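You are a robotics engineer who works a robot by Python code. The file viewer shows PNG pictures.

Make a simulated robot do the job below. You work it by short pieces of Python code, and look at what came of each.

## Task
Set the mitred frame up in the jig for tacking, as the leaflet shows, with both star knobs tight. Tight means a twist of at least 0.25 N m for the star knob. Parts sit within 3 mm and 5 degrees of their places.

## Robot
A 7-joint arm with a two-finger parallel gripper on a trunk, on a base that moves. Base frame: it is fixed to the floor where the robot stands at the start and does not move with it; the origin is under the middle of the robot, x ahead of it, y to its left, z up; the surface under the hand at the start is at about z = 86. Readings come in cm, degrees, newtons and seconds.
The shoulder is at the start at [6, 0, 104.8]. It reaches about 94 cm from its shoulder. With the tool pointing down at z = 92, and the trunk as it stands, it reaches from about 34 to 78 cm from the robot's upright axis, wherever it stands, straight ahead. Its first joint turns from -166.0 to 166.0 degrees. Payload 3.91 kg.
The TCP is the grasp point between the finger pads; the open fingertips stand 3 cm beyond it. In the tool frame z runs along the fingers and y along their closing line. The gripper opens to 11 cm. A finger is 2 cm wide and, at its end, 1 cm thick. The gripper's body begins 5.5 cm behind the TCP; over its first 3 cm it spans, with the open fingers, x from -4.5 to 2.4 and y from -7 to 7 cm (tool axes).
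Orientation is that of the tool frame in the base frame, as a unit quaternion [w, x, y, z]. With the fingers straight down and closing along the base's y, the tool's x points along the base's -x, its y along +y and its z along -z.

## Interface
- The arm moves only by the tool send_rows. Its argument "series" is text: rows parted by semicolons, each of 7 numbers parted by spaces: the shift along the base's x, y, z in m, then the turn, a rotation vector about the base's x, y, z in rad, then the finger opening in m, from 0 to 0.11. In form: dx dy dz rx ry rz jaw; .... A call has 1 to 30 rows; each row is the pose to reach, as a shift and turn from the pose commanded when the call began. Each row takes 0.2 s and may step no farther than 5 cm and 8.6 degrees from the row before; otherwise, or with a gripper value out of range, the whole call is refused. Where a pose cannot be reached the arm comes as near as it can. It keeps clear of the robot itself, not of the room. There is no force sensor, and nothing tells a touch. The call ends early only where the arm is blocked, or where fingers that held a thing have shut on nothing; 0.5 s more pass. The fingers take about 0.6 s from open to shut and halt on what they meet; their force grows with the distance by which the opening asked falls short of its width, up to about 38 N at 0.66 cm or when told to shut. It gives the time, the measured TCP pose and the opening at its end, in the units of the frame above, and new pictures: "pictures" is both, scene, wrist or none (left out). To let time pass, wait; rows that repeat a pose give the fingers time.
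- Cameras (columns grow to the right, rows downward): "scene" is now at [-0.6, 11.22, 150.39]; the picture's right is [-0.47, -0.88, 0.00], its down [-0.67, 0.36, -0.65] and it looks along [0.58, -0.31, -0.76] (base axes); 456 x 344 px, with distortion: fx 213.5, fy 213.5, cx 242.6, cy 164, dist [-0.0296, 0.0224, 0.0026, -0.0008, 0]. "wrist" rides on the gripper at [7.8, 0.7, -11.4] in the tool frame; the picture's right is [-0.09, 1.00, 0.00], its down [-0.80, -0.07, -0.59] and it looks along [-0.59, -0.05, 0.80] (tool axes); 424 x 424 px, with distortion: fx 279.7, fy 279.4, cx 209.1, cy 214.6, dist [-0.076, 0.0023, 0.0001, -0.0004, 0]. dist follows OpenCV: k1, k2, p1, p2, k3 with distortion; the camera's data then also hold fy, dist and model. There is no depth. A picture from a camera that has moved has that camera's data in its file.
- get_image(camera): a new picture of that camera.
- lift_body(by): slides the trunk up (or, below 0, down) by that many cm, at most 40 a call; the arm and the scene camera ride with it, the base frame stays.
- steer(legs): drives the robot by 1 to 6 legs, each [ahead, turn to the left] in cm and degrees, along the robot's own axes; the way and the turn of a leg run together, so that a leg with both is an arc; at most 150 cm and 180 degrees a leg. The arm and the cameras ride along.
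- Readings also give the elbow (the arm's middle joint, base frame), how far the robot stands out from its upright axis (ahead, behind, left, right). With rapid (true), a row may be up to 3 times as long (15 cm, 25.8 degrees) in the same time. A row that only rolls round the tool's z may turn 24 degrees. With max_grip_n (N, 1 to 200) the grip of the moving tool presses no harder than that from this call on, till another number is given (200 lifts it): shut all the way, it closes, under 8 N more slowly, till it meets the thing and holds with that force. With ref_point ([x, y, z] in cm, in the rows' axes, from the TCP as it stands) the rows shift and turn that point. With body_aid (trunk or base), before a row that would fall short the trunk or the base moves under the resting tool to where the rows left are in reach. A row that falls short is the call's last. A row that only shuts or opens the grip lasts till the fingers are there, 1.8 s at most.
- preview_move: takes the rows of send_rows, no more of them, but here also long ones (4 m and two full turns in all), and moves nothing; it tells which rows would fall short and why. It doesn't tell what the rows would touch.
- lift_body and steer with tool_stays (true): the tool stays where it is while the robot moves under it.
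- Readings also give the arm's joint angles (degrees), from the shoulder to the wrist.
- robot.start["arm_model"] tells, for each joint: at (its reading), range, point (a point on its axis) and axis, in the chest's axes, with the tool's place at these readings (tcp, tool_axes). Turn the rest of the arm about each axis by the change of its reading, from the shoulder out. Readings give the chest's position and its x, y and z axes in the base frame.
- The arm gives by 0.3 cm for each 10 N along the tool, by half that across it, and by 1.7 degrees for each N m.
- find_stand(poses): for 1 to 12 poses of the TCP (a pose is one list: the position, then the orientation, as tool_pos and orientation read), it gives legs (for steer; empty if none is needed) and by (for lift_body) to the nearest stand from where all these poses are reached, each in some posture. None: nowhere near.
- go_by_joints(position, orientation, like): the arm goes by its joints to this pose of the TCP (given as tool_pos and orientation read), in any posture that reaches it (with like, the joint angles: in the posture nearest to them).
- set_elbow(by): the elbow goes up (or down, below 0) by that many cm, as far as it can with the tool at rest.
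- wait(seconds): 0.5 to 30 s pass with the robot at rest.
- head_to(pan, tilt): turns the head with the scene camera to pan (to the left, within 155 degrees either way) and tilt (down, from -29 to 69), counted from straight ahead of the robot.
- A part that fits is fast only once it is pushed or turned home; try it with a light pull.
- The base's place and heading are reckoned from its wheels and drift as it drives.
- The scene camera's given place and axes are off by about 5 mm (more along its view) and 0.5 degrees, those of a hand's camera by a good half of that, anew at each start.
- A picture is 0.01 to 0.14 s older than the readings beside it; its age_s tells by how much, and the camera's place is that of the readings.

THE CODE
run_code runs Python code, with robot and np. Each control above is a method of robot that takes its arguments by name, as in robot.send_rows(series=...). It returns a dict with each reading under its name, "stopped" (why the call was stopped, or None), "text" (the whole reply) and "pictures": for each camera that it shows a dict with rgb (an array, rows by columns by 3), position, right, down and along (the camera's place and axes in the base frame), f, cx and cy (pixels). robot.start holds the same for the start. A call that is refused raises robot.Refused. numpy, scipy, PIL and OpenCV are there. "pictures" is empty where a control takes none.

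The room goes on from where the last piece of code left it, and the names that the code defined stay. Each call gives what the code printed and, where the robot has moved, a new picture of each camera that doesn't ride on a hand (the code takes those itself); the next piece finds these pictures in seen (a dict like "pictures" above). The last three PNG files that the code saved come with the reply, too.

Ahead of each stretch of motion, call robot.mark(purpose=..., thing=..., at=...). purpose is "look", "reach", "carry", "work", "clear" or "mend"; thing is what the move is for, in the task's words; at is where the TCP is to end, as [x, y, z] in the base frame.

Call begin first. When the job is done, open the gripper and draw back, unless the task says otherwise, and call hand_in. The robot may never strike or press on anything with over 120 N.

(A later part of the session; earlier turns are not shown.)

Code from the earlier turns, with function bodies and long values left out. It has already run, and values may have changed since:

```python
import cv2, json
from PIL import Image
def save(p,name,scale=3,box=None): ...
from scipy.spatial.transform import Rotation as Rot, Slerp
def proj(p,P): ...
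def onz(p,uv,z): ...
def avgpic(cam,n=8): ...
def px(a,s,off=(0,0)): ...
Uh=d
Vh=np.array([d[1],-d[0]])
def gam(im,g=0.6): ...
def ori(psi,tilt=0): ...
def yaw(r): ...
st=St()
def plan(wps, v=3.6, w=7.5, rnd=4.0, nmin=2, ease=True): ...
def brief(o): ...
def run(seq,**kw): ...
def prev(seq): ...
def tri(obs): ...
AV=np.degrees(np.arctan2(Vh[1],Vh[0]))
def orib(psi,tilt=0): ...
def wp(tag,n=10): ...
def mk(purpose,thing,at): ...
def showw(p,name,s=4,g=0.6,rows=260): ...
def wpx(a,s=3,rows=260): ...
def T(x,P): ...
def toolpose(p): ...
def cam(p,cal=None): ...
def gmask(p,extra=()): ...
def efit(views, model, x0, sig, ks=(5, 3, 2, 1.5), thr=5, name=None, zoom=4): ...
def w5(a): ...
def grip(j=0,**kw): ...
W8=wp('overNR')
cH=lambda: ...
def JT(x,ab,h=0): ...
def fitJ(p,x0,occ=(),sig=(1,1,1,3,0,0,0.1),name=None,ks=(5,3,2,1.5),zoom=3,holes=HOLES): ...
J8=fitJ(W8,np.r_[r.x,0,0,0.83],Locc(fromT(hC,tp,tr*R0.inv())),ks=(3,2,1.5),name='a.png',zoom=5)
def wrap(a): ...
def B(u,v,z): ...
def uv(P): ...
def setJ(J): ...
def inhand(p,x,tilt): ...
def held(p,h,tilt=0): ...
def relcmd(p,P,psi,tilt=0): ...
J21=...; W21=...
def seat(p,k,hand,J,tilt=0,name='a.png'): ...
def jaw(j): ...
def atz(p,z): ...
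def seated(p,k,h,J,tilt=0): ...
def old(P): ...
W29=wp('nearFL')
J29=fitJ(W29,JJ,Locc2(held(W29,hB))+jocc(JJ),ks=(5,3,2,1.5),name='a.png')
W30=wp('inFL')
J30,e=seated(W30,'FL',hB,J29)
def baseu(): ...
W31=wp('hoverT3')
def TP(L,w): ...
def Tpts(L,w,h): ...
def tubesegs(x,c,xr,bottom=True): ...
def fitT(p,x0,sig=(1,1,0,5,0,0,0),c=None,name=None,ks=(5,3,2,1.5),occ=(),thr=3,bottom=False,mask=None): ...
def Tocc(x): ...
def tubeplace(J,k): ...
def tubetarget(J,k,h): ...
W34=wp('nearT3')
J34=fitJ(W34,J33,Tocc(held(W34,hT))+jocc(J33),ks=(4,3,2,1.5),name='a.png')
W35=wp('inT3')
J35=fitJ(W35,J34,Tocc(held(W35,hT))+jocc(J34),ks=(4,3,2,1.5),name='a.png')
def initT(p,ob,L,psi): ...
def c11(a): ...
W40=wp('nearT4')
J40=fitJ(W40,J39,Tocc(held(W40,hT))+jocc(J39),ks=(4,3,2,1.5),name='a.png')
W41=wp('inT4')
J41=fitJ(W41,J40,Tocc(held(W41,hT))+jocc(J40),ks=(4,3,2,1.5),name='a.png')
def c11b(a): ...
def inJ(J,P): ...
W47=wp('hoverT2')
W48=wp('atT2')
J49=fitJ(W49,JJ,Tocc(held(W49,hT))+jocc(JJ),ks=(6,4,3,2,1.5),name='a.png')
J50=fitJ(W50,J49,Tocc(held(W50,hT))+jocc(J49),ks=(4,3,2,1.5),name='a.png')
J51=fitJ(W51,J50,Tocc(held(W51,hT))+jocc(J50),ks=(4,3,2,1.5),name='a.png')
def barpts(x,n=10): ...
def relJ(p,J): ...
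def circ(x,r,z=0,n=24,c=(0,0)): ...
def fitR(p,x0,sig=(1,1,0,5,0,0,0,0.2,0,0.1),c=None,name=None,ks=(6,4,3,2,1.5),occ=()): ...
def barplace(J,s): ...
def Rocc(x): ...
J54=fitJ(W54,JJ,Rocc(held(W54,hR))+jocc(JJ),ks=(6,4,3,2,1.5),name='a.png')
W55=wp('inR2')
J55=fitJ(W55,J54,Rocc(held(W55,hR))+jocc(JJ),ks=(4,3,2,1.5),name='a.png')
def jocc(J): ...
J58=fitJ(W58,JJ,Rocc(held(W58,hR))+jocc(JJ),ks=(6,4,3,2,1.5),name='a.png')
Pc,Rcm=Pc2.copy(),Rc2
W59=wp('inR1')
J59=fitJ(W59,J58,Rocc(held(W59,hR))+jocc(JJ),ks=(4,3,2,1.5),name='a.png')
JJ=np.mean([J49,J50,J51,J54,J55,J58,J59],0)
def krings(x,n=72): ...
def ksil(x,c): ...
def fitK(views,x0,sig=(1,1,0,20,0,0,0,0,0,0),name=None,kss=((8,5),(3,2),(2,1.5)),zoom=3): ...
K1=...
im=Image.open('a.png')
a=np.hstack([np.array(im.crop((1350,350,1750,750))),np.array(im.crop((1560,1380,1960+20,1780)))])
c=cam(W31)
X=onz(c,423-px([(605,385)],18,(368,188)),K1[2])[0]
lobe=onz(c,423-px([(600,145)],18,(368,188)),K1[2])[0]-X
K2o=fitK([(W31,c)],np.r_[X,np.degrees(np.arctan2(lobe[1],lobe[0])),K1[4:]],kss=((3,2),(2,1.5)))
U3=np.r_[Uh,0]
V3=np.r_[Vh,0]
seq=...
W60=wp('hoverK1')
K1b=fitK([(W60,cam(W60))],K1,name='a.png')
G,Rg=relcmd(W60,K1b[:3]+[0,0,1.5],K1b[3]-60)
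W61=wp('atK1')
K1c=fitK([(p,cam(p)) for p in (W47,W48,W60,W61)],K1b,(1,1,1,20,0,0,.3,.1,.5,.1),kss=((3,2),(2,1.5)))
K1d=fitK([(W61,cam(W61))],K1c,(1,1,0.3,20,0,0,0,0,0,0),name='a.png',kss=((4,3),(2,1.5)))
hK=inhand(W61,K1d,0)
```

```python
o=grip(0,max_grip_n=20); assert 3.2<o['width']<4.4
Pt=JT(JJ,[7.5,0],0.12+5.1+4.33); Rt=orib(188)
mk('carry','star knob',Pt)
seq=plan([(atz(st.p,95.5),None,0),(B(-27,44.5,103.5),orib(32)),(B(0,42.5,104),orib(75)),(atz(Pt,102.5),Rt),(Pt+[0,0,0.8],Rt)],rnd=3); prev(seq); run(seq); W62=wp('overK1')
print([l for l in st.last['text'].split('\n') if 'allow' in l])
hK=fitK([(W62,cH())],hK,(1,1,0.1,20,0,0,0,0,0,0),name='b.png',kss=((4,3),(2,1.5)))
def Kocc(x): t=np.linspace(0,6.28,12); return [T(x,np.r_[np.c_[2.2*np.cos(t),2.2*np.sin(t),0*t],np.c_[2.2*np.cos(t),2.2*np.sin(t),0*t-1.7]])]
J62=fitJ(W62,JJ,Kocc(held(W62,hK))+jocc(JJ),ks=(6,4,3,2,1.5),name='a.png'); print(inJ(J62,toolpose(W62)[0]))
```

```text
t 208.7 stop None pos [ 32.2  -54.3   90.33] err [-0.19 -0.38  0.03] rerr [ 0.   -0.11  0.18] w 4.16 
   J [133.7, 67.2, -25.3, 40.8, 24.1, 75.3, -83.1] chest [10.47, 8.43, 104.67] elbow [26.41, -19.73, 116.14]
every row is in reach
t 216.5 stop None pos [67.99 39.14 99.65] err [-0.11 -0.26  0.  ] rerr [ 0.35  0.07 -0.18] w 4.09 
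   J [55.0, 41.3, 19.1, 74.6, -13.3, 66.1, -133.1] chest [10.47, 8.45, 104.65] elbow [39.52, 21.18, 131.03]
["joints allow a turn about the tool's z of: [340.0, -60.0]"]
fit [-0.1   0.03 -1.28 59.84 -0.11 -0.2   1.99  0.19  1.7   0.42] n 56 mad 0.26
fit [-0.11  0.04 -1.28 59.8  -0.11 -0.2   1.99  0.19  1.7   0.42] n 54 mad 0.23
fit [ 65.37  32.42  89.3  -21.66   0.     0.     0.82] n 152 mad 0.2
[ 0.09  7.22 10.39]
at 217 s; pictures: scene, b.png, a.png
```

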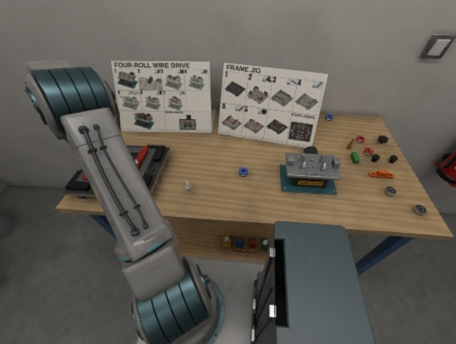

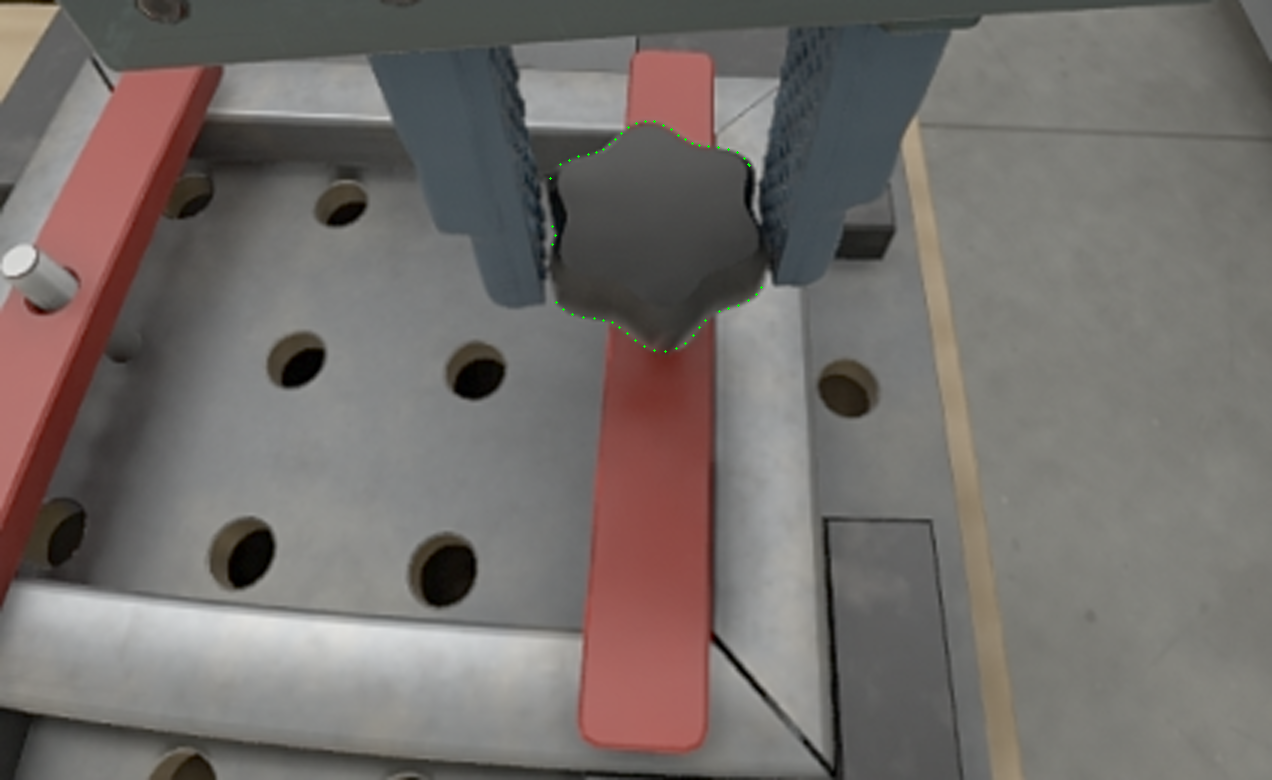

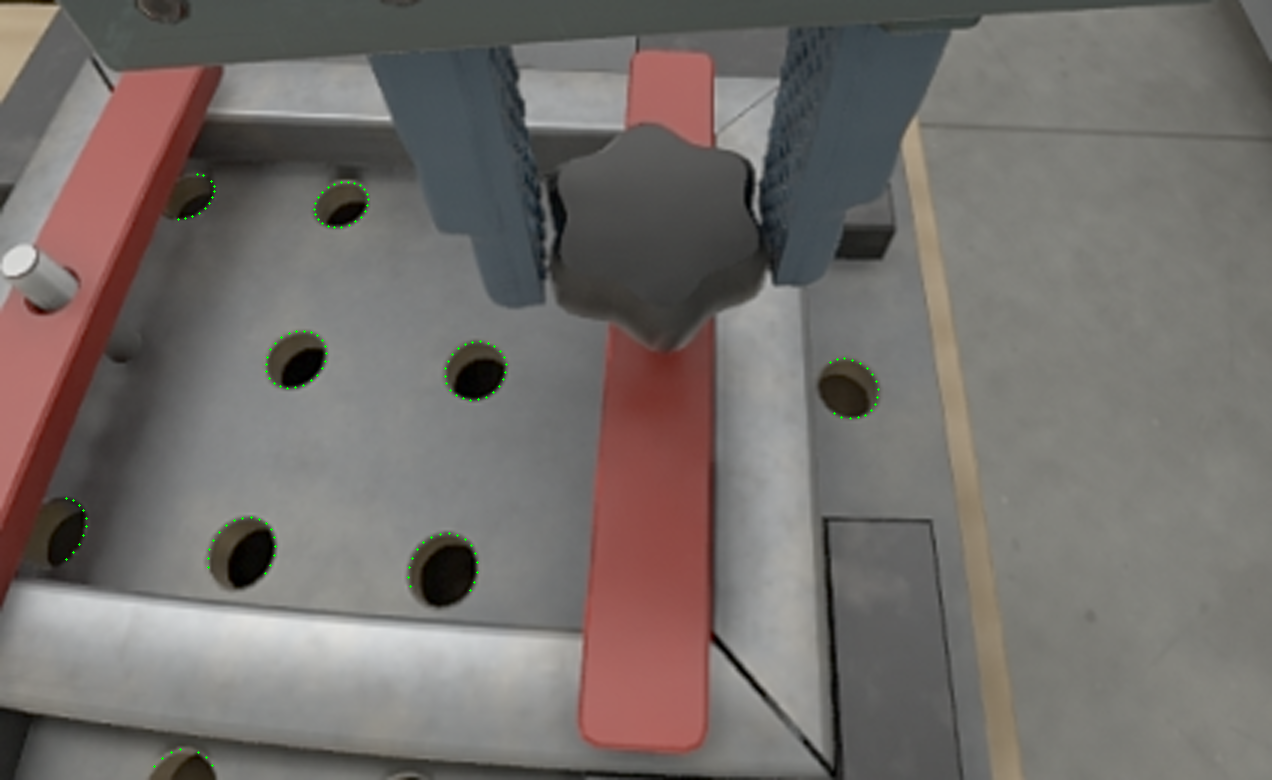

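```python
hK[:3]=[-0.03,0.03,-1.4]
def knobstate(p,s,J,name='a.png'):
    Jn=fitJ(p,J,Kocc(held(p,hK))+jocc(J),ks=(5,3,2,1.5),name=name); tp,tr=toolpose(p); q=inJ(Jn,tp)
    print('tool off stud (b,a)',q[:2]-[0,7.5*s],'gap to bar',round(q[2]-KB-3.62,2),'yaw vs jig - cmd',round(wrap(yaw(tr)-Jn[3]-(yaw(p['cmd'][1])-J[3])),2),'z-cmd',round(tp[2]-p['cmd'][0][2],2)); return Jn,q
KB=4.33
Pk=JT(J62,[7.5,0],5.22+KB)-Rot.from_euler('z',yaw(st.r),degrees=True).apply([hK[0],hK[1],0])
Pc,_=relcmd(W62,Pk,yaw(st.r)); Rk=st.r
mk('work','star knob',Pc)
run([(Pc+[0,0,z],Rk,0) for z in (0.6,0.35,0.1,-0.15,-0.4)]); W63=wp('onK1')
knobstate(W63,1,JJ);
```

```text
to go [-0.    0.33 -0.84] 0.26
t 217.8 stop None pos [68.   39.54 98.72] err [-0.1  -0.19  0.31] rerr [ 0.33 -0.15  0.27] w 4.09 
   J [54.5, 41.9, 19.1, 75.2, -13.7, 64.9, -132.9] chest [10.44, 8.46, 104.66] elbow [39.79, 21.69, 130.82]
fit [ 65.48  32.48  89.33 -21.66   0.     0.     0.82] n 155 mad 0.21
tool off stud (b,a) [-0.27  0.05] gap to bar 1.48 yaw vs jig - cmd 0.31 z-cmd 0.35
at 218 s; pictures: scene, a.png
```

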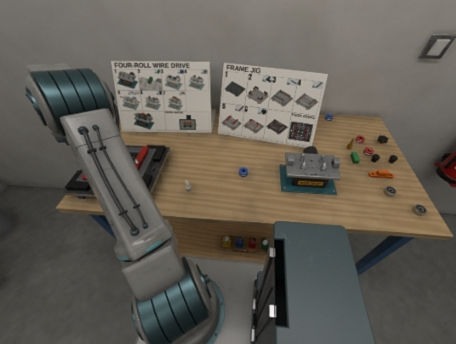

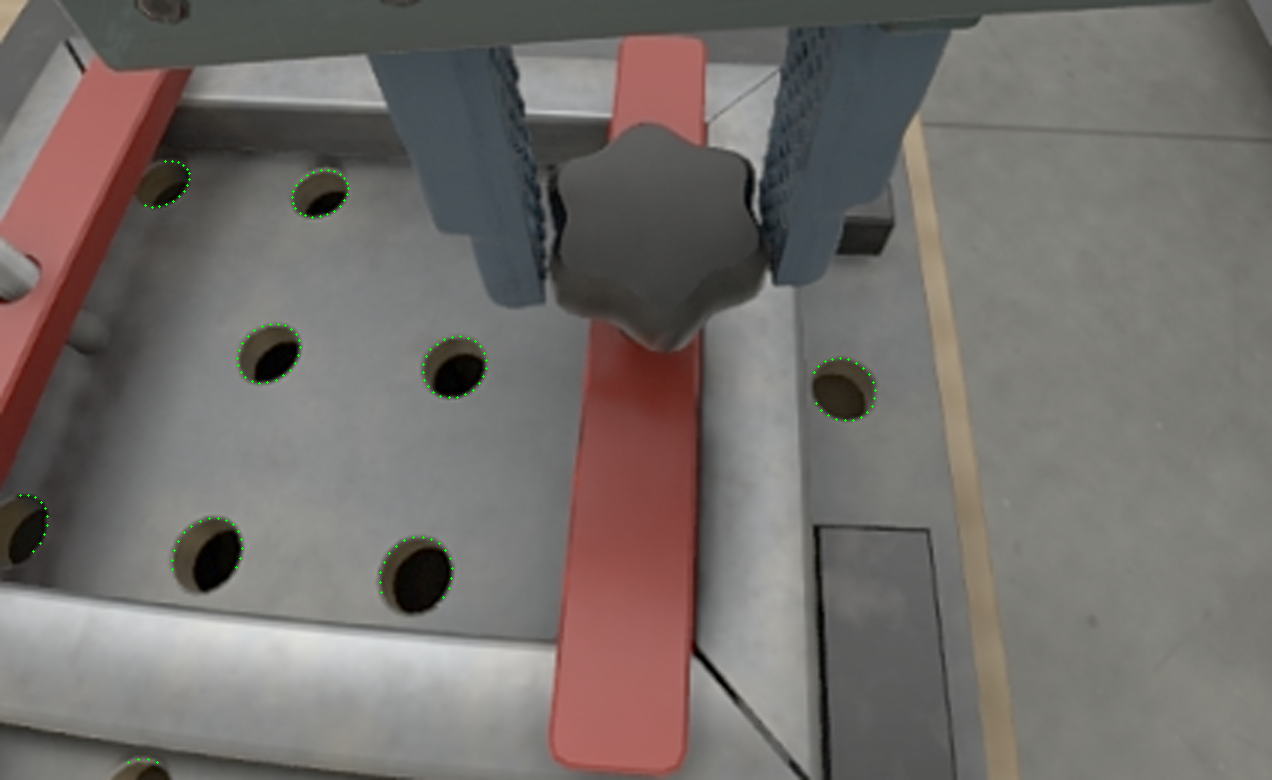

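```python
for obs in ([(W29,J29,(1090,588)),(W30,J30,(1151,529)),(W40,J40,(204,410)),(W41,J41,(107,349)),(W55,J55,(664,314))],[(W34,J34,(202,419)),(W35,J35,(111,356)),(W8,J8,(1146,153)),(W59,J59,(674,324)),(W21,J21,(133,129))]):
    X,e=tri([(relJ(p,J),wpx(q)) for p,J,q in obs]); print(X-[0,0,89.34],np.ravel(e))
for p in (W62,W63):
    Jn=fitJ(p,JJ,Kocc(held(p,hK))+jocc(JJ),(1,1,1,3,1,1,0.1),ks=(5,3,2,1.5)); tp,tr=toolpose(p)
    Rj=Rot.from_euler('ZYX',Jn[3:6],degrees=True).inv(); print(Rj.apply(tp+tr.apply([0,0,4.3])-Jn[:3]),Rj.apply(tr.apply([0,0,57.3])),tp)
a=np.hstack([gam(p['rgbf'][::-1,::-1][195:290,170:270],0.5) for p in (W61,W62,W63)]); save(a,'a.png',5)
```

```text
[-0.    7.54  5.16] [ 0.06 -0.33 -0.17  0.21  0.07 -0.1  -0.32 -0.09 -0.07  0.32]
[ 0.   -7.49  5.13] [-0.03  0.26 -0.61 -0.28  0.12  0.02 -0.05  0.08  0.4   0.12]
fit [ 65.37  32.42  89.31 -21.68  -0.06   0.1    0.82] n 152 mad 0.21
[0.08 7.26 6.07] [ -0.21   0.22 -57.3 ] [68.12 39.1  99.69]
fit [ 65.49  32.48  89.34 -21.69  -0.12   0.19   0.82] n 155 mad 0.21
[-0.27  7.6   5.1 ] [ -0.12   0.21 -57.3 ] [68.02 39.6  98.76]
at 218 s; pictures: a.png
```

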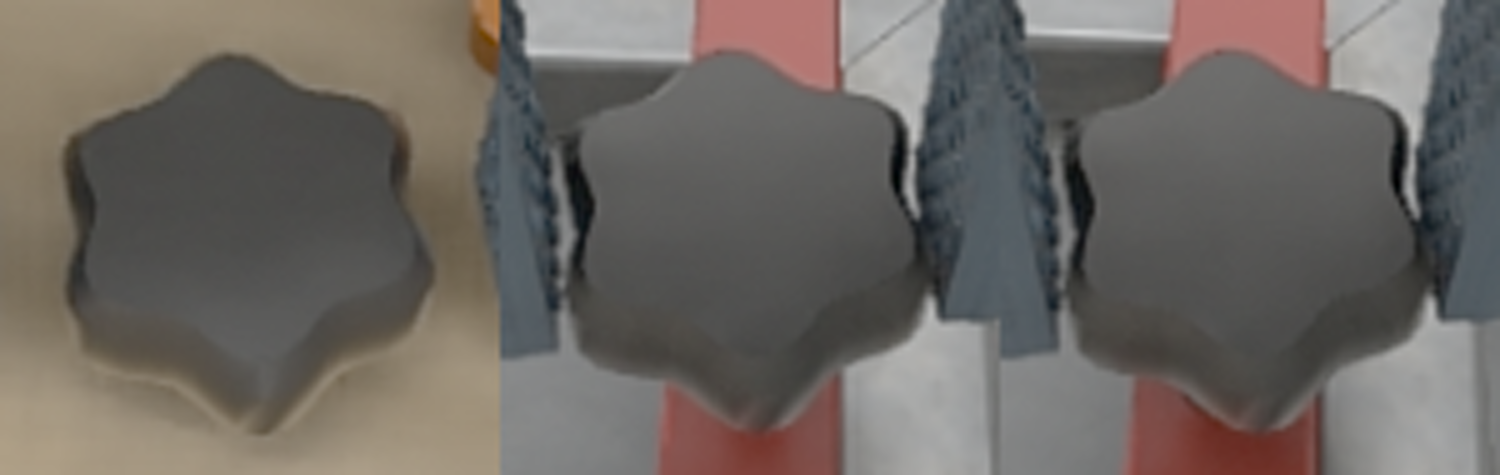

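```python
Pc=Pc+0.22*V3-0.06*U3
run([(Pc+[0,0,z],Rk,0) for z in (0.0,0.0,-0.2,-0.42)]); W64=wp('onK1b')
knobstate(W64,1,JJ);
```

```text
t 218.9 stop None pos [68.16 39.37 98.55] err [-0.12 -0.22  0.16] rerr [0.35 0.07 0.16] w 4.09 
   J [54.7, 42.2, 19.0, 75.1, -13.7, 64.8, -133.1] chest [10.49, 8.48, 104.65] elbow [39.96, 21.8, 130.58]
fit [ 65.46  32.42  89.32 -21.73   0.     0.     0.83] n 157 mad 0.21
tool off stud (b,a) [-0.01  0.01] gap to bar 1.25 yaw vs jig - cmd 0.3 z-cmd 0.13
at 219 s; pictures: scene, a.png
```

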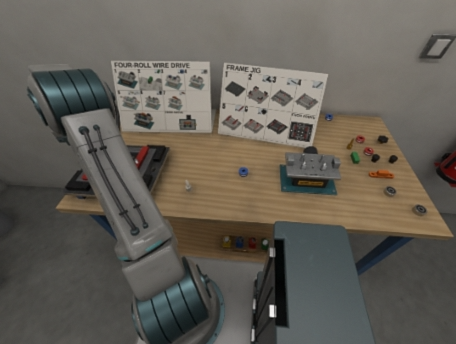

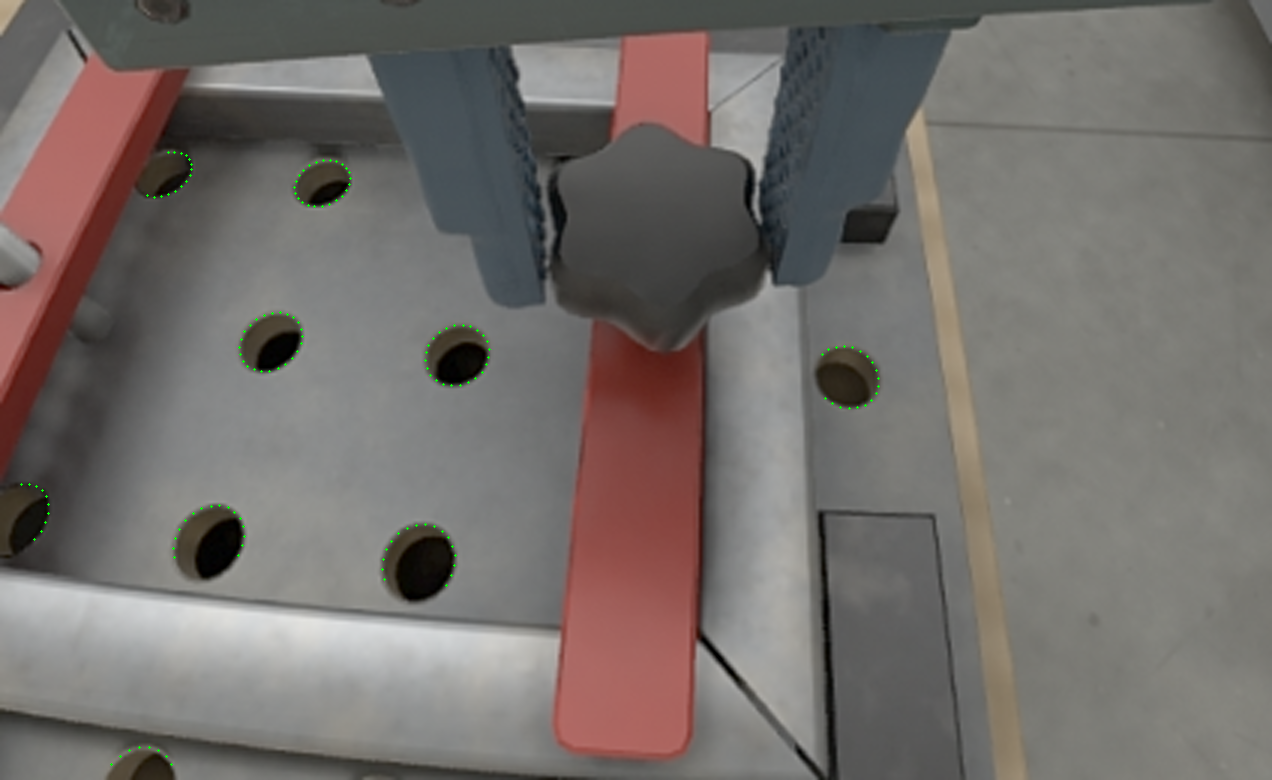

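```python
P0=st.p.copy()
run([(P0+[0,0,z],Rk,0) for z in (-0.18,-0.36)]); W65=wp('onK1c')
knobstate(W65,1,JJ);
```

```text
t 219.7 stop None pos [68.17 39.43 98.11] err [-0.11 -0.16  0.08] rerr [0.35 0.07 0.16] w 4.09 
   J [54.7, 42.5, 19.0, 75.3, -13.7, 64.4, -133.1] chest [10.49, 8.49, 104.65] elbow [39.94, 21.56, 130.35]
fit [ 65.41  32.45  89.31 -21.69   0.     0.     0.83] n 157 mad 0.24
tool off stud (b,a) [0.01 0.01] gap to bar 0.82 yaw vs jig - cmd 0.33 z-cmd 0.05
at 220 s; pictures: scene, a.png
```

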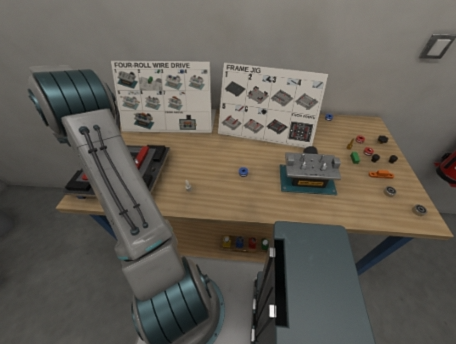

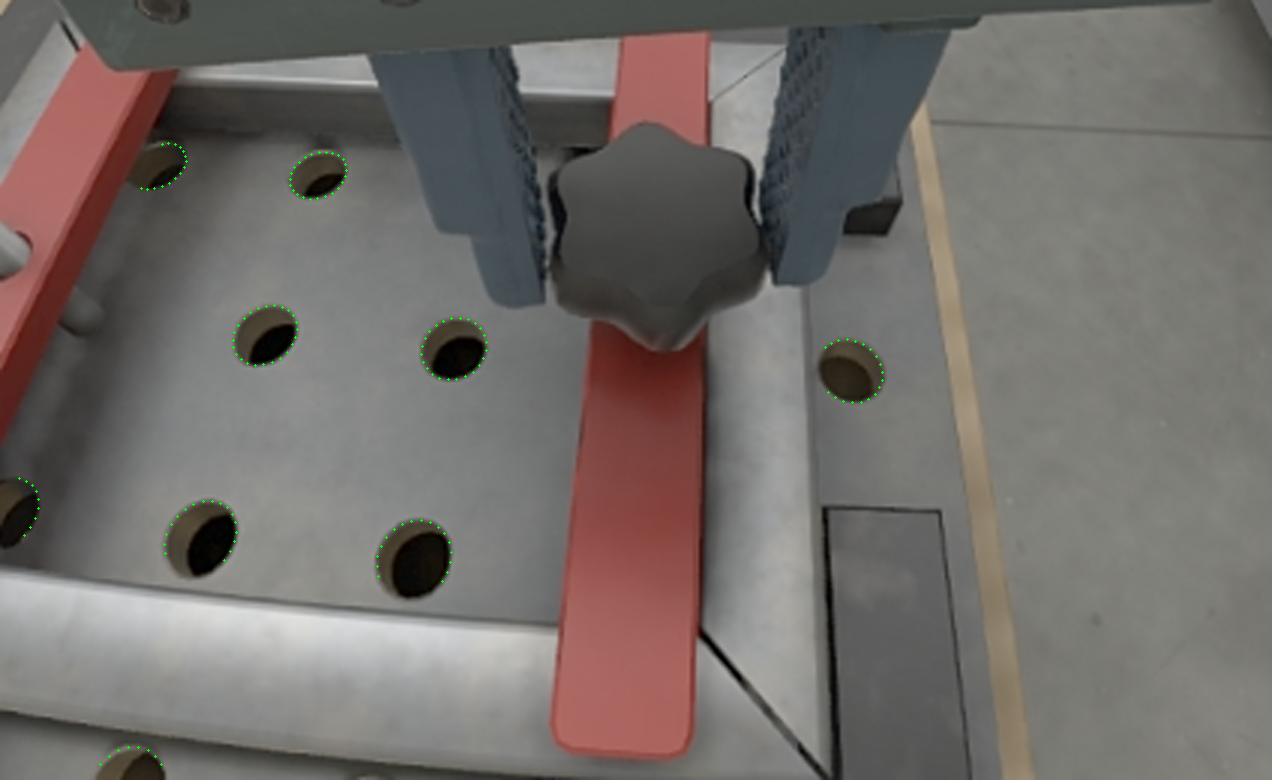

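```python
P0=st.p.copy()
run([(P0+[0,0,z],Rk,0) for z in (-0.22,-0.44,-0.64)]); W66=wp('onK1d')
knobstate(W66,1,JJ);
```

```text
t 220.5 stop None pos [68.18 39.36 97.89] err [-0.1  -0.23  0.5 ] rerr [0.35 0.07 0.16] w 4.09 
   J [54.6, 42.7, 18.9, 75.2, -13.8, 64.2, -133.0] chest [10.41, 8.43, 104.67] elbow [40.06, 21.79, 129.93]
fit [ 65.45  32.43  89.29 -21.68   0.     0.     0.82] n 157 mad 0.22
tool off stud (b,a) [-0.03 -0.01] gap to bar 0.71 yaw vs jig - cmd 0.25 z-cmd 0.56
at 221 s; pictures: scene, a.png
```

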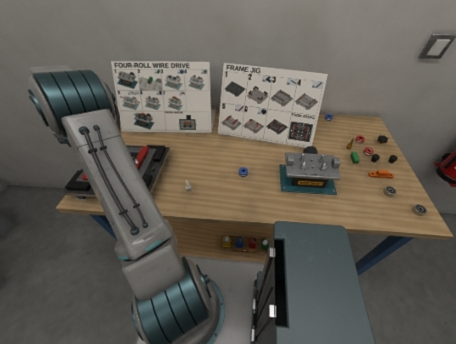

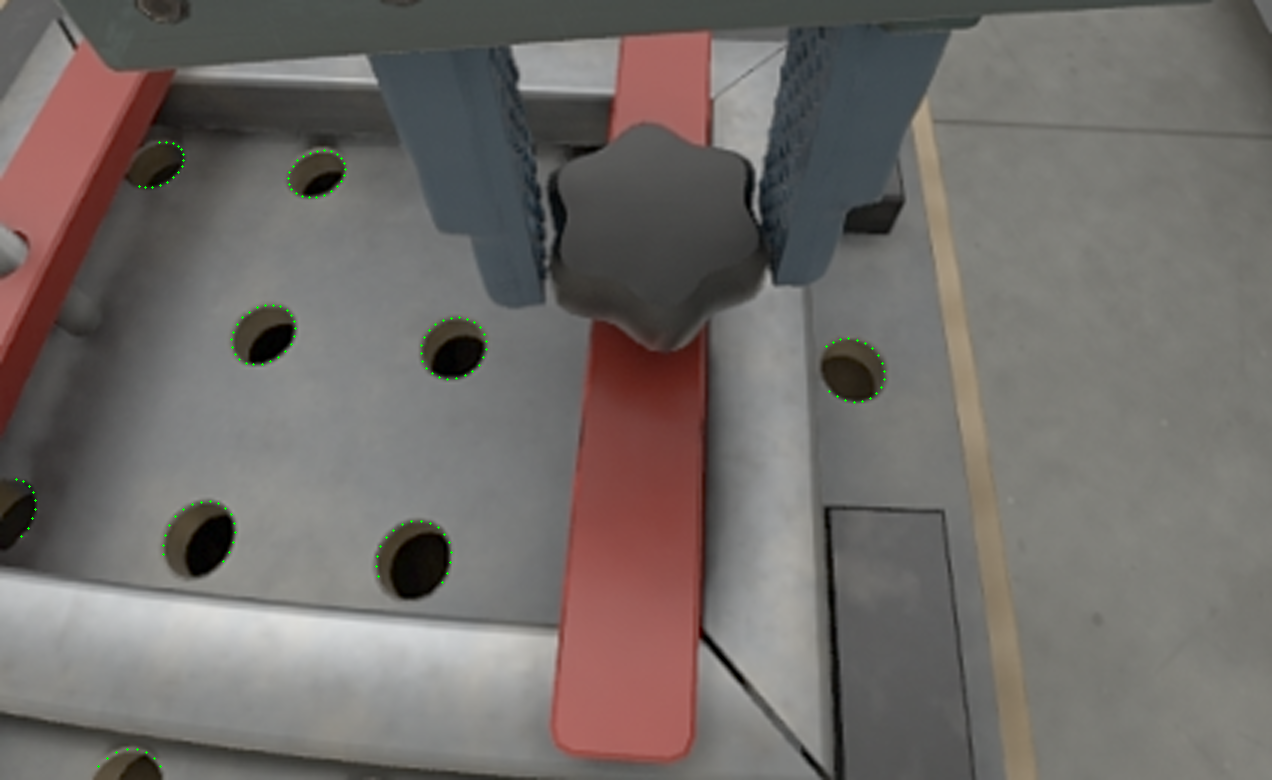

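```python
def rollrows(a,w=22.0,acc=1.5):
    n=max(int(np.ceil(abs(a)/w+acc)),2); ac=min(acc,n/2); vm=a/(n-ac)
    return [vm*k*k/(2*ac) if k<ac else (a-vm*(n-k)**2/(2*ac) if k>n-ac else vm*(k-ac/2)) for k in range(1,n+1)]
def spin(rows,**kw):
    # rows: (shift cm, angle about +z deg, jaw cm), from the commanded pose
    txt='; '.join(' '.join(f'{x:.5f}' for x in np.r_[np.array(d,float)/100,0,0,np.radians(a),j/100]) for d,a,j in rows)
    o=robot.send_rows(series=txt,**kw); d,a,j=rows[-1]; st.last=o; st.p=st.p+np.array(d,float); st.r=Rot.from_euler('z',a,degrees=True)*st.r; st.j=j; brief(o)
    if o['stopped']: print(o['text'])
    return o
d=np.array([0,0,0.2])
o=spin([(d,-3,0)]+[(d,-3+a,0) for a in rollrows(-294)]); W67=wp('K1s1')
knobstate(W67,1,JJ); print(fitK([(W67,cH())],hK,(1,1,0,20,0,0,0,0,0,0),kss=((4,3),(2,1.5))))
```

```text
t 224.2 stop None pos [68.09 39.39 97.86] err [-0.19 -0.2   0.27] rerr [0.1  0.05 0.1 ] w 4.09 
   J [17.8, 49.4, -45.8, 75.1, 35.6, 70.1, 133.1] chest [10.44, 8.46, 104.65] elbow [34.41, 35.79, 127.39]
fit [ 65.38  32.53  89.36 -21.78   0.     0.     0.8 ] n 97 mad 0.14
tool off stud (b,a) [-0.   -0.08] gap to bar 0.54 yaw vs jig - cmd 0.25 z-cmd 0.26
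fit [-0.02  0.06 -1.4  59.7  -0.11 -0.2   1.99  0.19  1.7   0.42] n 57 mad 0.35
fit [-0.02  0.07 -1.4  60.07 -0.11 -0.2   1.99  0.19  1.7   0.42] n 56 mad 0.41
[-0.02  0.07 -1.4  60.07 -0.11 -0.2   1.99  0.19  1.7   0.42]
at 224 s; pictures: scene, a.png
```

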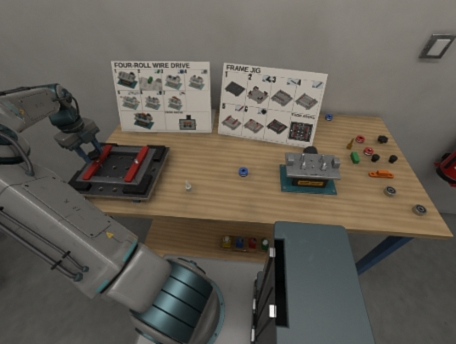

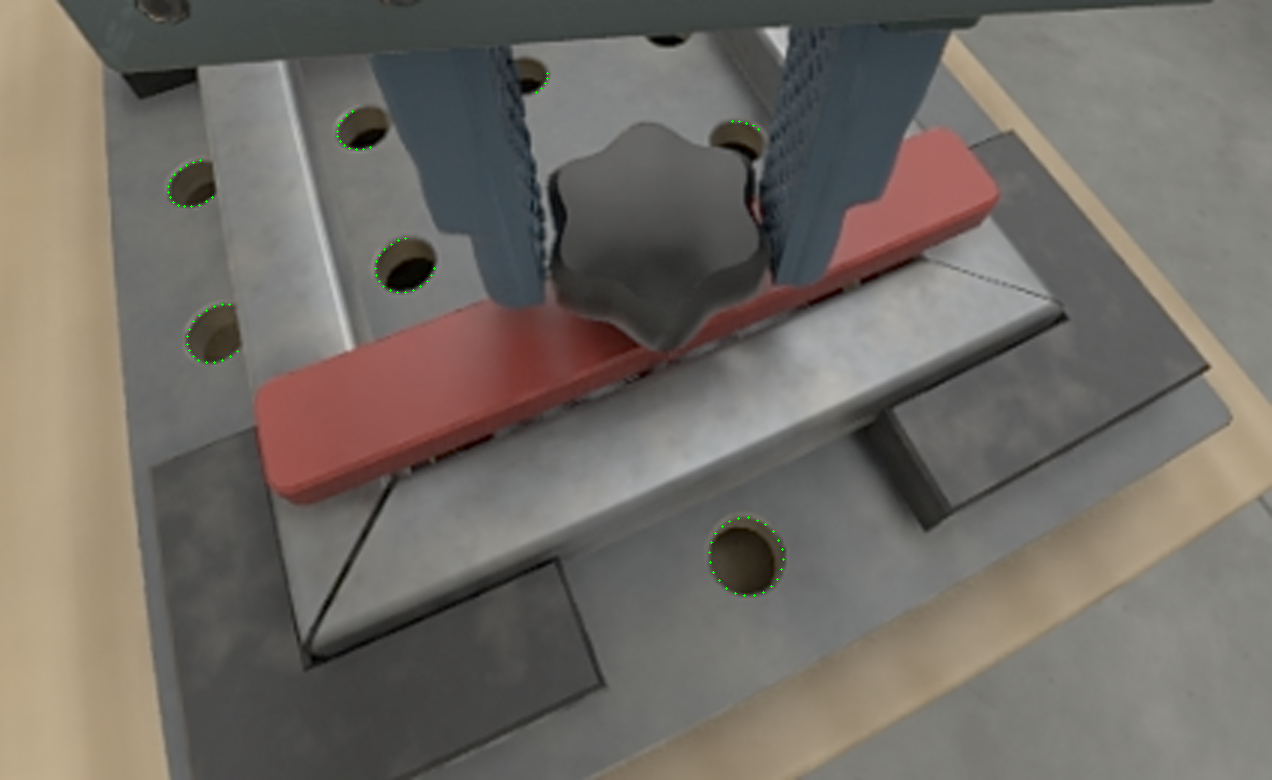

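```python
def allow(): print([l for l in st.last['text'].split('\n') if 'allow' in l])
allow(); Z=np.zeros(3)
def stroke(back,fwd,dz=-0.14,up=0.0,**kw):
    d=np.array([0,0,up])
    o=spin(([(d,0,0)] if up else [])+[(d,0,6.0)]+[(d,a,6.0) for a in rollrows(back,23)]+[(d,back,0)],**kw)
    assert not o['stopped'] and 3.7<o['width']<4.4
    d=np.array([0,0,dz]); return spin([(d,-4,0)]+[(d,-4+a,0) for a in rollrows(-(fwd-4))])
def knobz(p,s,name='a.png'):
    Jn=fitJ(p,JJ,Kocc(held(p,hK))+jocc(JJ),ks=(5,3,2,1.5),name=name); tp,tr=toolpose(p)
    x0=held(p,hK); x0[:2]=JT(Jn,[7.5*s,0])[:2]; x0[4:6]=0; best=None
    import io,contextlib
    for da in (0,15,30,45):
        with contextlib.redirect_stdout(io.StringIO()):
            x1=x0.copy(); x1[3]+=da; x=fitK([(p,cam(p))],x1,(0.02,0.02,1,30,0,0,0,0,0,0),kss=((6,4),(3,2),(2,1.5)))
        n=efit.M[0][0].sum()
        if best is None or n>best[0]: best=(n,x)
    x=best[1]; print('knob top',round(x[2]-Jn[2],2),'slip',round((x[3]-yaw(tr)+30)%60-30,1),'tool',inJ(Jn,tp)-[0,7.5*s,0],'yaw lag',round(wrap(yaw(tr)-Jn[3]-(yaw(p['cmd'][1])-JJ[3])),2),'z-cmd',round(tp[2]-p['cmd'][0][2],2)); return x
knobz(W66,1,None); knobz(W67,1,None)
o=stroke(300,323,up=0.2); W68=wp('K1s2'); knobz(W68,1); allow()
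```

```text
["joints allow a turn about the tool's z of: [50.0, -360.0]"]
fit [ 65.45  32.43  89.29 -21.68   0.     0.     0.82] n 157 mad 0.22
knob top 7.43 slip 0.3 tool [-0.03 -0.01  8.66] yaw lag 0.25 z-cmd 0.56
fit [ 65.38  32.53  89.36 -21.78   0.     0.     0.8 ] n 97 mad 0.14
knob top 7.08 slip 0.1 tool [-0.   -0.08  8.49] yaw lag 0.25 z-cmd 0.26
t 229.2 stop None pos [68.08 39.41 97.87] err [-0.2  -0.18  0.08] rerr [-0.25 -0.21 -0.07] w 4.09 
   J [55.2, 42.9, 20.3, 75.4, -15.5, 64.4, -134.6] chest [10.47, 8.45, 104.65] elbow [40.17, 21.19, 130.22]
t 233.0 stop None pos [68.16 39.29 97.73] err [-0.12 -0.3   0.08] rerr [ 0.09  0.14 -0.27] w 4.09 
   J [15.4, 51.3, -50.8, 75.3, 39.7, 71.5, 154.1] chest [10.47, 8.45, 104.61] elbow [33.58, 36.94, 126.75]
fit [ 65.4   32.5   89.37 -21.73   0.     0.     0.82] n 144 mad 0.21
knob top 7.14 slip 0.4 tool [-0.01 -0.06  8.36] yaw lag -0.11 z-cmd 0.07
["joints allow a turn about the tool's z of: [20.0, -360.0]"]
at 233 s; pictures: scene, a.png
```

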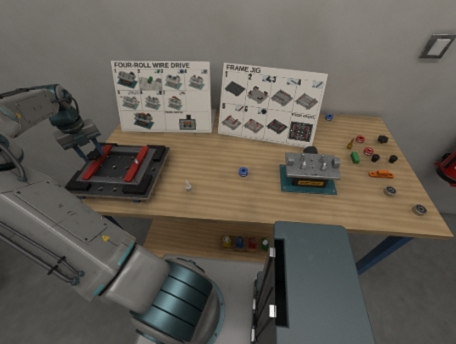

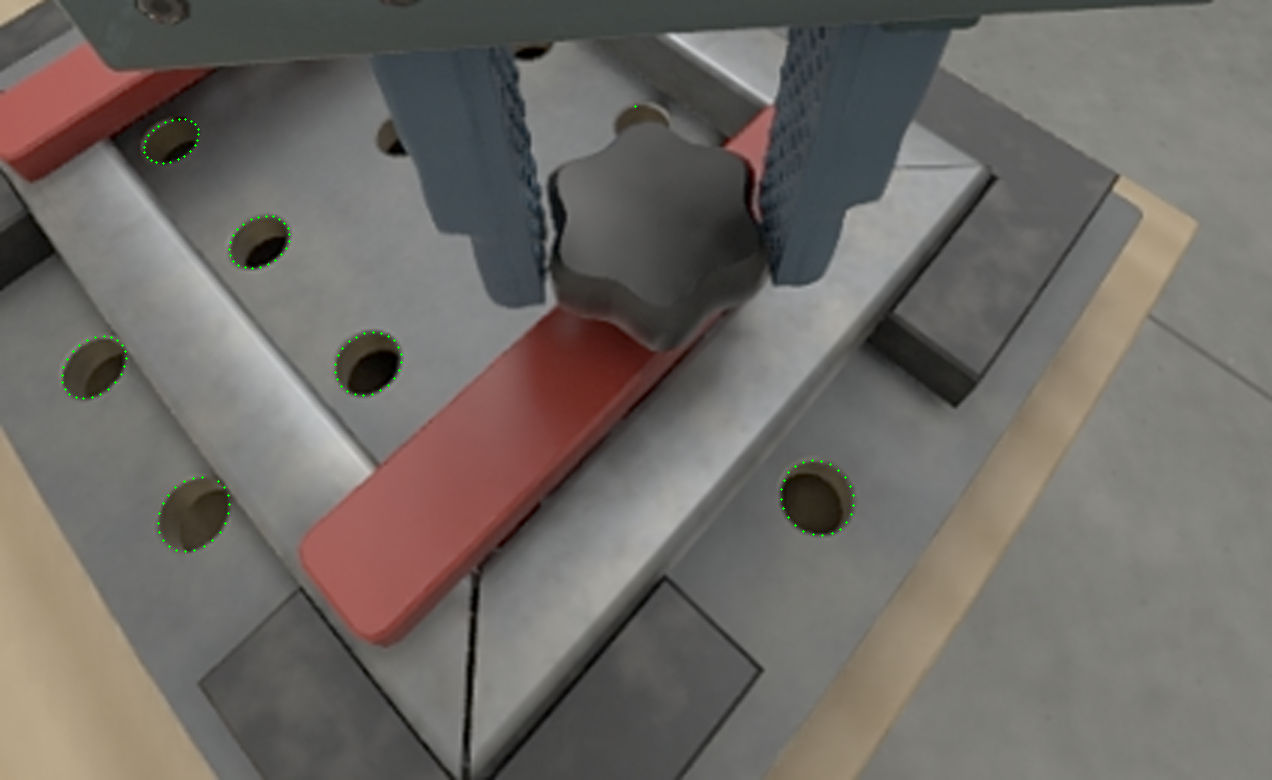

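```python
for i in range(2):
    o=stroke(360,360,dz=-0.15); p=wp('K1s%d'%(3+i)); x=knobz(p,1,'ab'[i]+'.png')
    slip=(x[3]-yaw(toolpose(p)[1])+30)%60-30
    if o['stopped'] or abs(slip)>2 or abs(wrap(yaw(toolpose(p)[1])-yaw(st.r)))>0.7: break
```

```text
t 238.7 stop None pos [68.17 39.3  97.74] err [-0.11 -0.29  0.09] rerr [0.11 0.03 0.2 ] w 4.09 
   J [60.0, 44.3, 28.5, 75.4, -21.6, 65.5, -168.0] chest [10.37, 8.42, 104.48] elbow [41.45, 19.88, 129.19]
t 242.9 stop None pos [68.04 39.33 97.5 ] err [-0.24 -0.26  0.  ] rerr [ 0.03 -0.11 -0.05] w 4.09 
   J [15.3, 51.3, -50.8, 75.6, 39.8, 71.0, 153.7] chest [10.41, 8.52, 104.77] elbow [34.18, 37.13, 126.48]
fit [ 65.37  32.52  89.39 -21.76   0.     0.     0.81] n 150 mad 0.23
knob top 6.99 slip -0.3 tool [-0.01 -0.04  8.22] yaw lag 0.2 z-cmd 0.11
t 248.4 stop None pos [68.12 39.32 97.6 ] err [-0.16 -0.27  0.1 ] rerr [0.33 0.08 0.31] w 4.09 
   J [60.2, 44.6, 28.8, 75.4, -21.5, 65.2, -168.2] chest [10.42, 8.54, 104.76] elbow [41.34, 19.92, 129.45]
t 252.6 stop None pos [68.17 39.41 97.43] err [-0.11 -0.18  0.08] rerr [ 0.25 -0.06 -0.16] w 4.09 
   J [15.3, 51.6, -51.0, 75.6, 40.4, 71.1, 153.5] chest [10.47, 8.48, 104.83] elbow [34.33, 37.24, 126.59]
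fit [ 65.41  32.54  89.41 -21.86   0.     0.     0.81] n 149 mad 0.2
knob top 6.85 slip -0.1 tool [ 0.03 -0.01  8.06] yaw lag 0.15 z-cmd 0.13
at 253 s; pictures: scene, a.png, b.png
```

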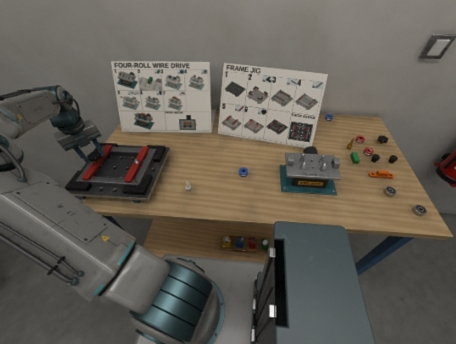

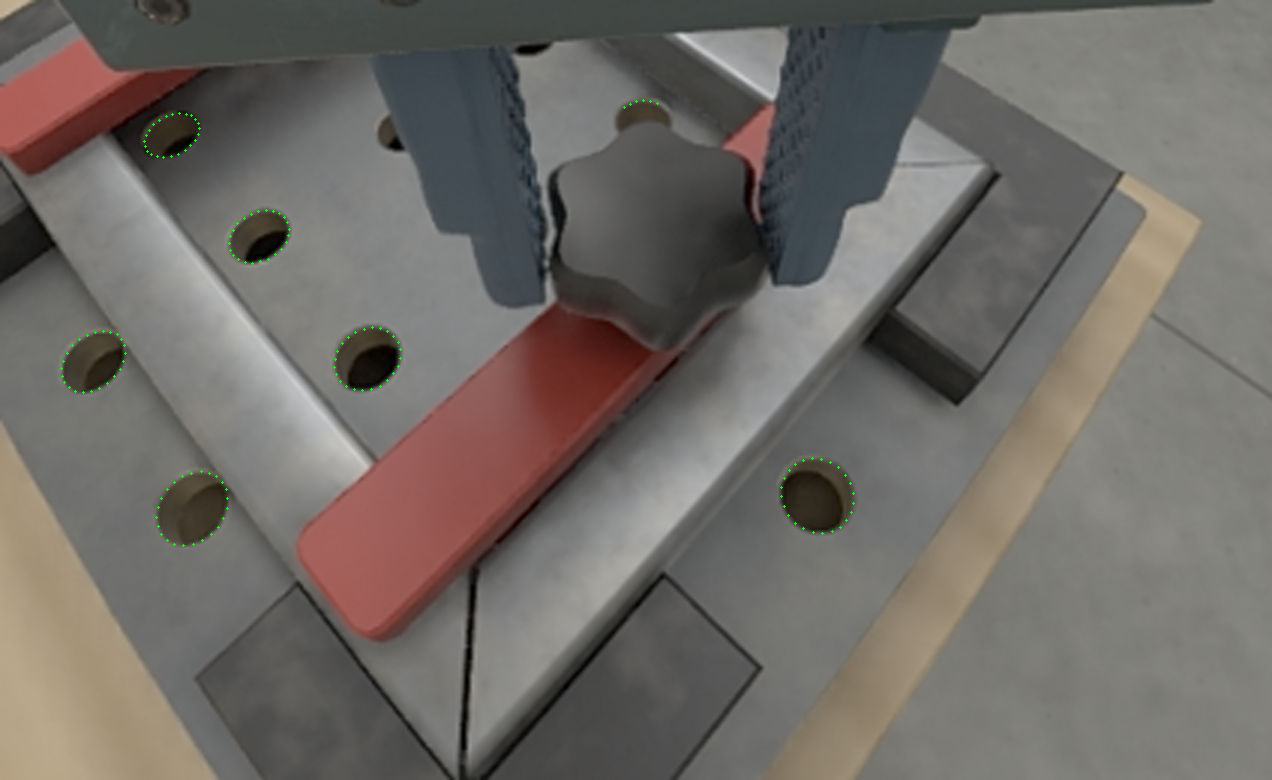

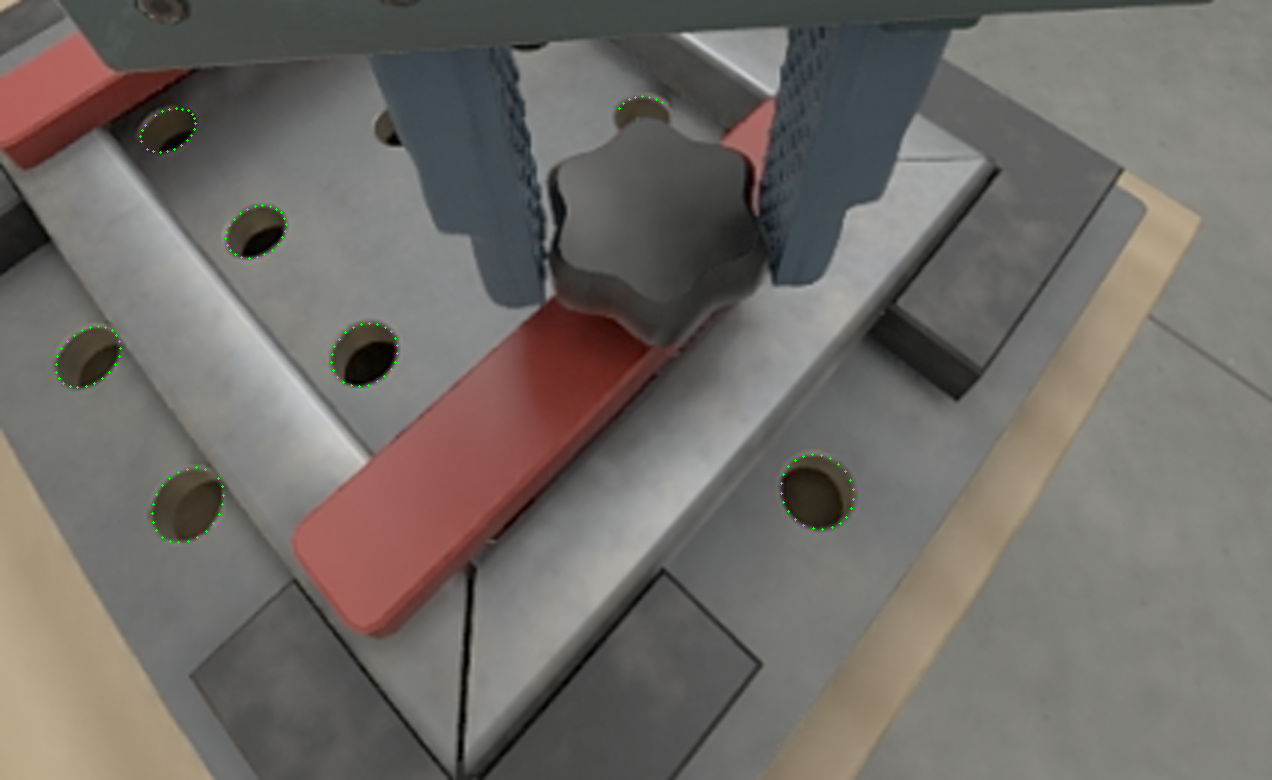

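```python
import io,contextlib
def slipof(p):
    best=None
    for da in (0,15,30,45):
        with contextlib.redirect_stdout(io.StringIO()):
            x1=hK.copy(); x1[3]+=da; x=fitK([(p,cH())],x1,(1,1,0,30,0,0,0,0,0,0),kss=((6,4),(3,2),(2,1.5)))
        n=efit.M[0][0].sum()
        if best is None or n>best[0]: best=(n,x)
    return (best[1][3]+5)%60-5,best[0]
def regrip(back,**kw):
    o=spin([(Z,0,6.0)]+[(Z,a,6.0) for a in rollrows(back,23)]+[(Z,back,0)],**kw); assert not o['stopped'] and 3.7<o['width']<4.4
def tighten(steps,dz=-0.12):
    for i,a in enumerate(steps):
        d=np.array([0,0,dz if i==0 else 0])
        o=spin([(d,-4,0)]+[(d,-4+b,0) for b in rollrows(-(a-4),18,1)]); p=wp('tight'); s,n=slipof(p); lag=wrap(yaw(toolpose(p)[1])-yaw(st.r))
        print('  step',i,'slip',round(s,1),n,'lag',round(lag,2))
        if o['stopped'] or s>2 or lag>0.65: return p,True
    return p,False
regrip(360); p,done=tighten([54,54,54,54,54,54,36]); showw(p,'a.png',3); knobz(p,1,None)
```

```text
t 258.1 stop None pos [68.22 39.47 97.29] err [-0.06 -0.12 -0.06] rerr [ 0.05 -0.22 -0.16] w 4.09 
   J [59.9, 44.7, 28.4, 75.6, -21.7, 64.9, -167.6] chest [10.46, 8.49, 104.83] elbow [41.38, 19.85, 129.34]
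t 259.5 stop None pos [68.25 39.3  97.23] err [-0.03 -0.29  0.  ] rerr [-0.22  0.05 -0.17] w 4.09 
   J [53.0, 42.8, 16.3, 75.6, -12.4, 63.4, -119.5] chest [10.47, 8.48, 104.83] elbow [40.17, 22.39, 130.48]
  step 0 slip -0.8 58 lag -0.16
t 260.8 stop None pos [68.21 39.33 97.25] err [-0.07 -0.26  0.02] rerr [-0.16 -0.01  0.15] w 4.09 
   J [45.8, 41.8, 4.2, 75.8, -3.3, 62.5, -71.7] chest [10.44, 8.46, 104.83] elbow [38.56, 24.71, 130.56]
  step 1 slip 0.3 55 lag 0.14
t 262.2 stop None pos [68.21 39.49 97.29] err [-0.07 -0.1   0.06] rerr [-0.02 -0.26  0.38] w 4.09 
   J [38.5, 42.0, -7.9, 75.8, 5.9, 62.4, -23.8] chest [10.47, 8.48, 104.83] elbow [37.34, 27.15, 130.44]
  step 2 slip 32.8 65 lag 0.38
fit [ 65.38  32.35  89.3  -21.58   0.     0.     0.81] n 133 mad 0.17
knob top 6.62 slip -27.2 tool [0.05 0.14 7.99] yaw lag 0.35 z-cmd 0.06
at 262 s; pictures: scene, a.png
```

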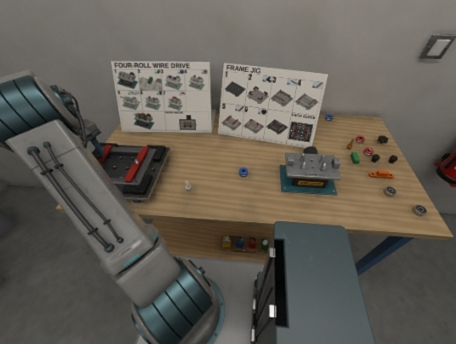

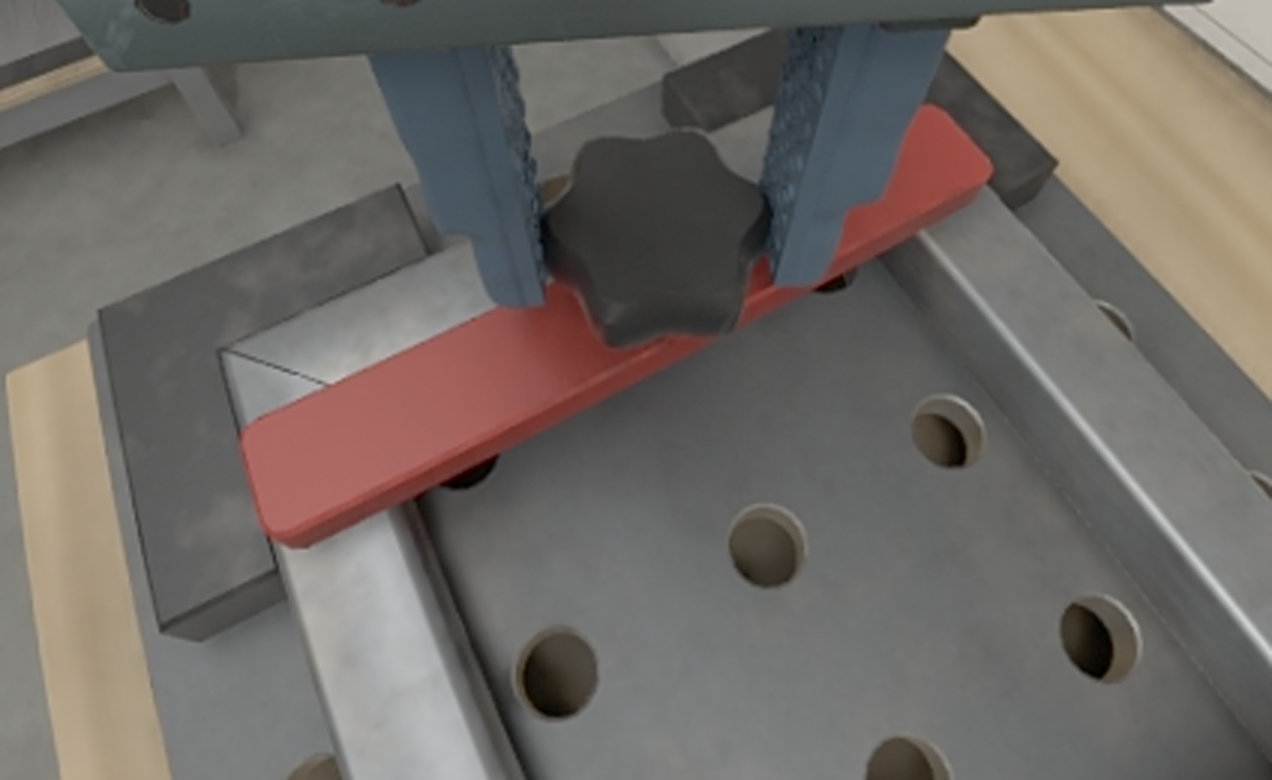

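```python
def relyaw(p):
    with contextlib.redirect_stdout(io.StringIO()): Jn=fitJ(p,JJ,Kocc(held(p,hK))+jocc(JJ),(1,1,1,3,1,1,0.1),ks=(5,3,2,1.5))
    return wrap(yaw(toolpose(p)[1])-Jn[3])
pa=p; ya=relyaw(pa)
o=spin([(Z,0,0),(Z,-2,0),(Z,-4,0)],max_grip_n=32); pb=wp('K1tight',20); yb=relyaw(pb)
print('asked -4, turned',yb-ya,'slip',slipof(pa),slipof(pb)); showw(pb,'a.png',3)
```

```text
t 263.1 stop None pos [68.17 39.45 97.29] err [-0.11 -0.14  0.06] rerr [ 0.12 -0.32  0.78] w 4.1 
   J [37.9, 41.9, -8.7, 76.0, 6.5, 62.2, -20.5] chest [10.46, 8.47, 104.83] elbow [37.45, 27.8, 130.59]
asked -4, turned -3.7087829435727144 slip (np.float64(32.84911123512346), np.int64(65)) (np.float64(37.10543485880114), np.int64(59))
at 263 s; pictures: scene, a.png
```

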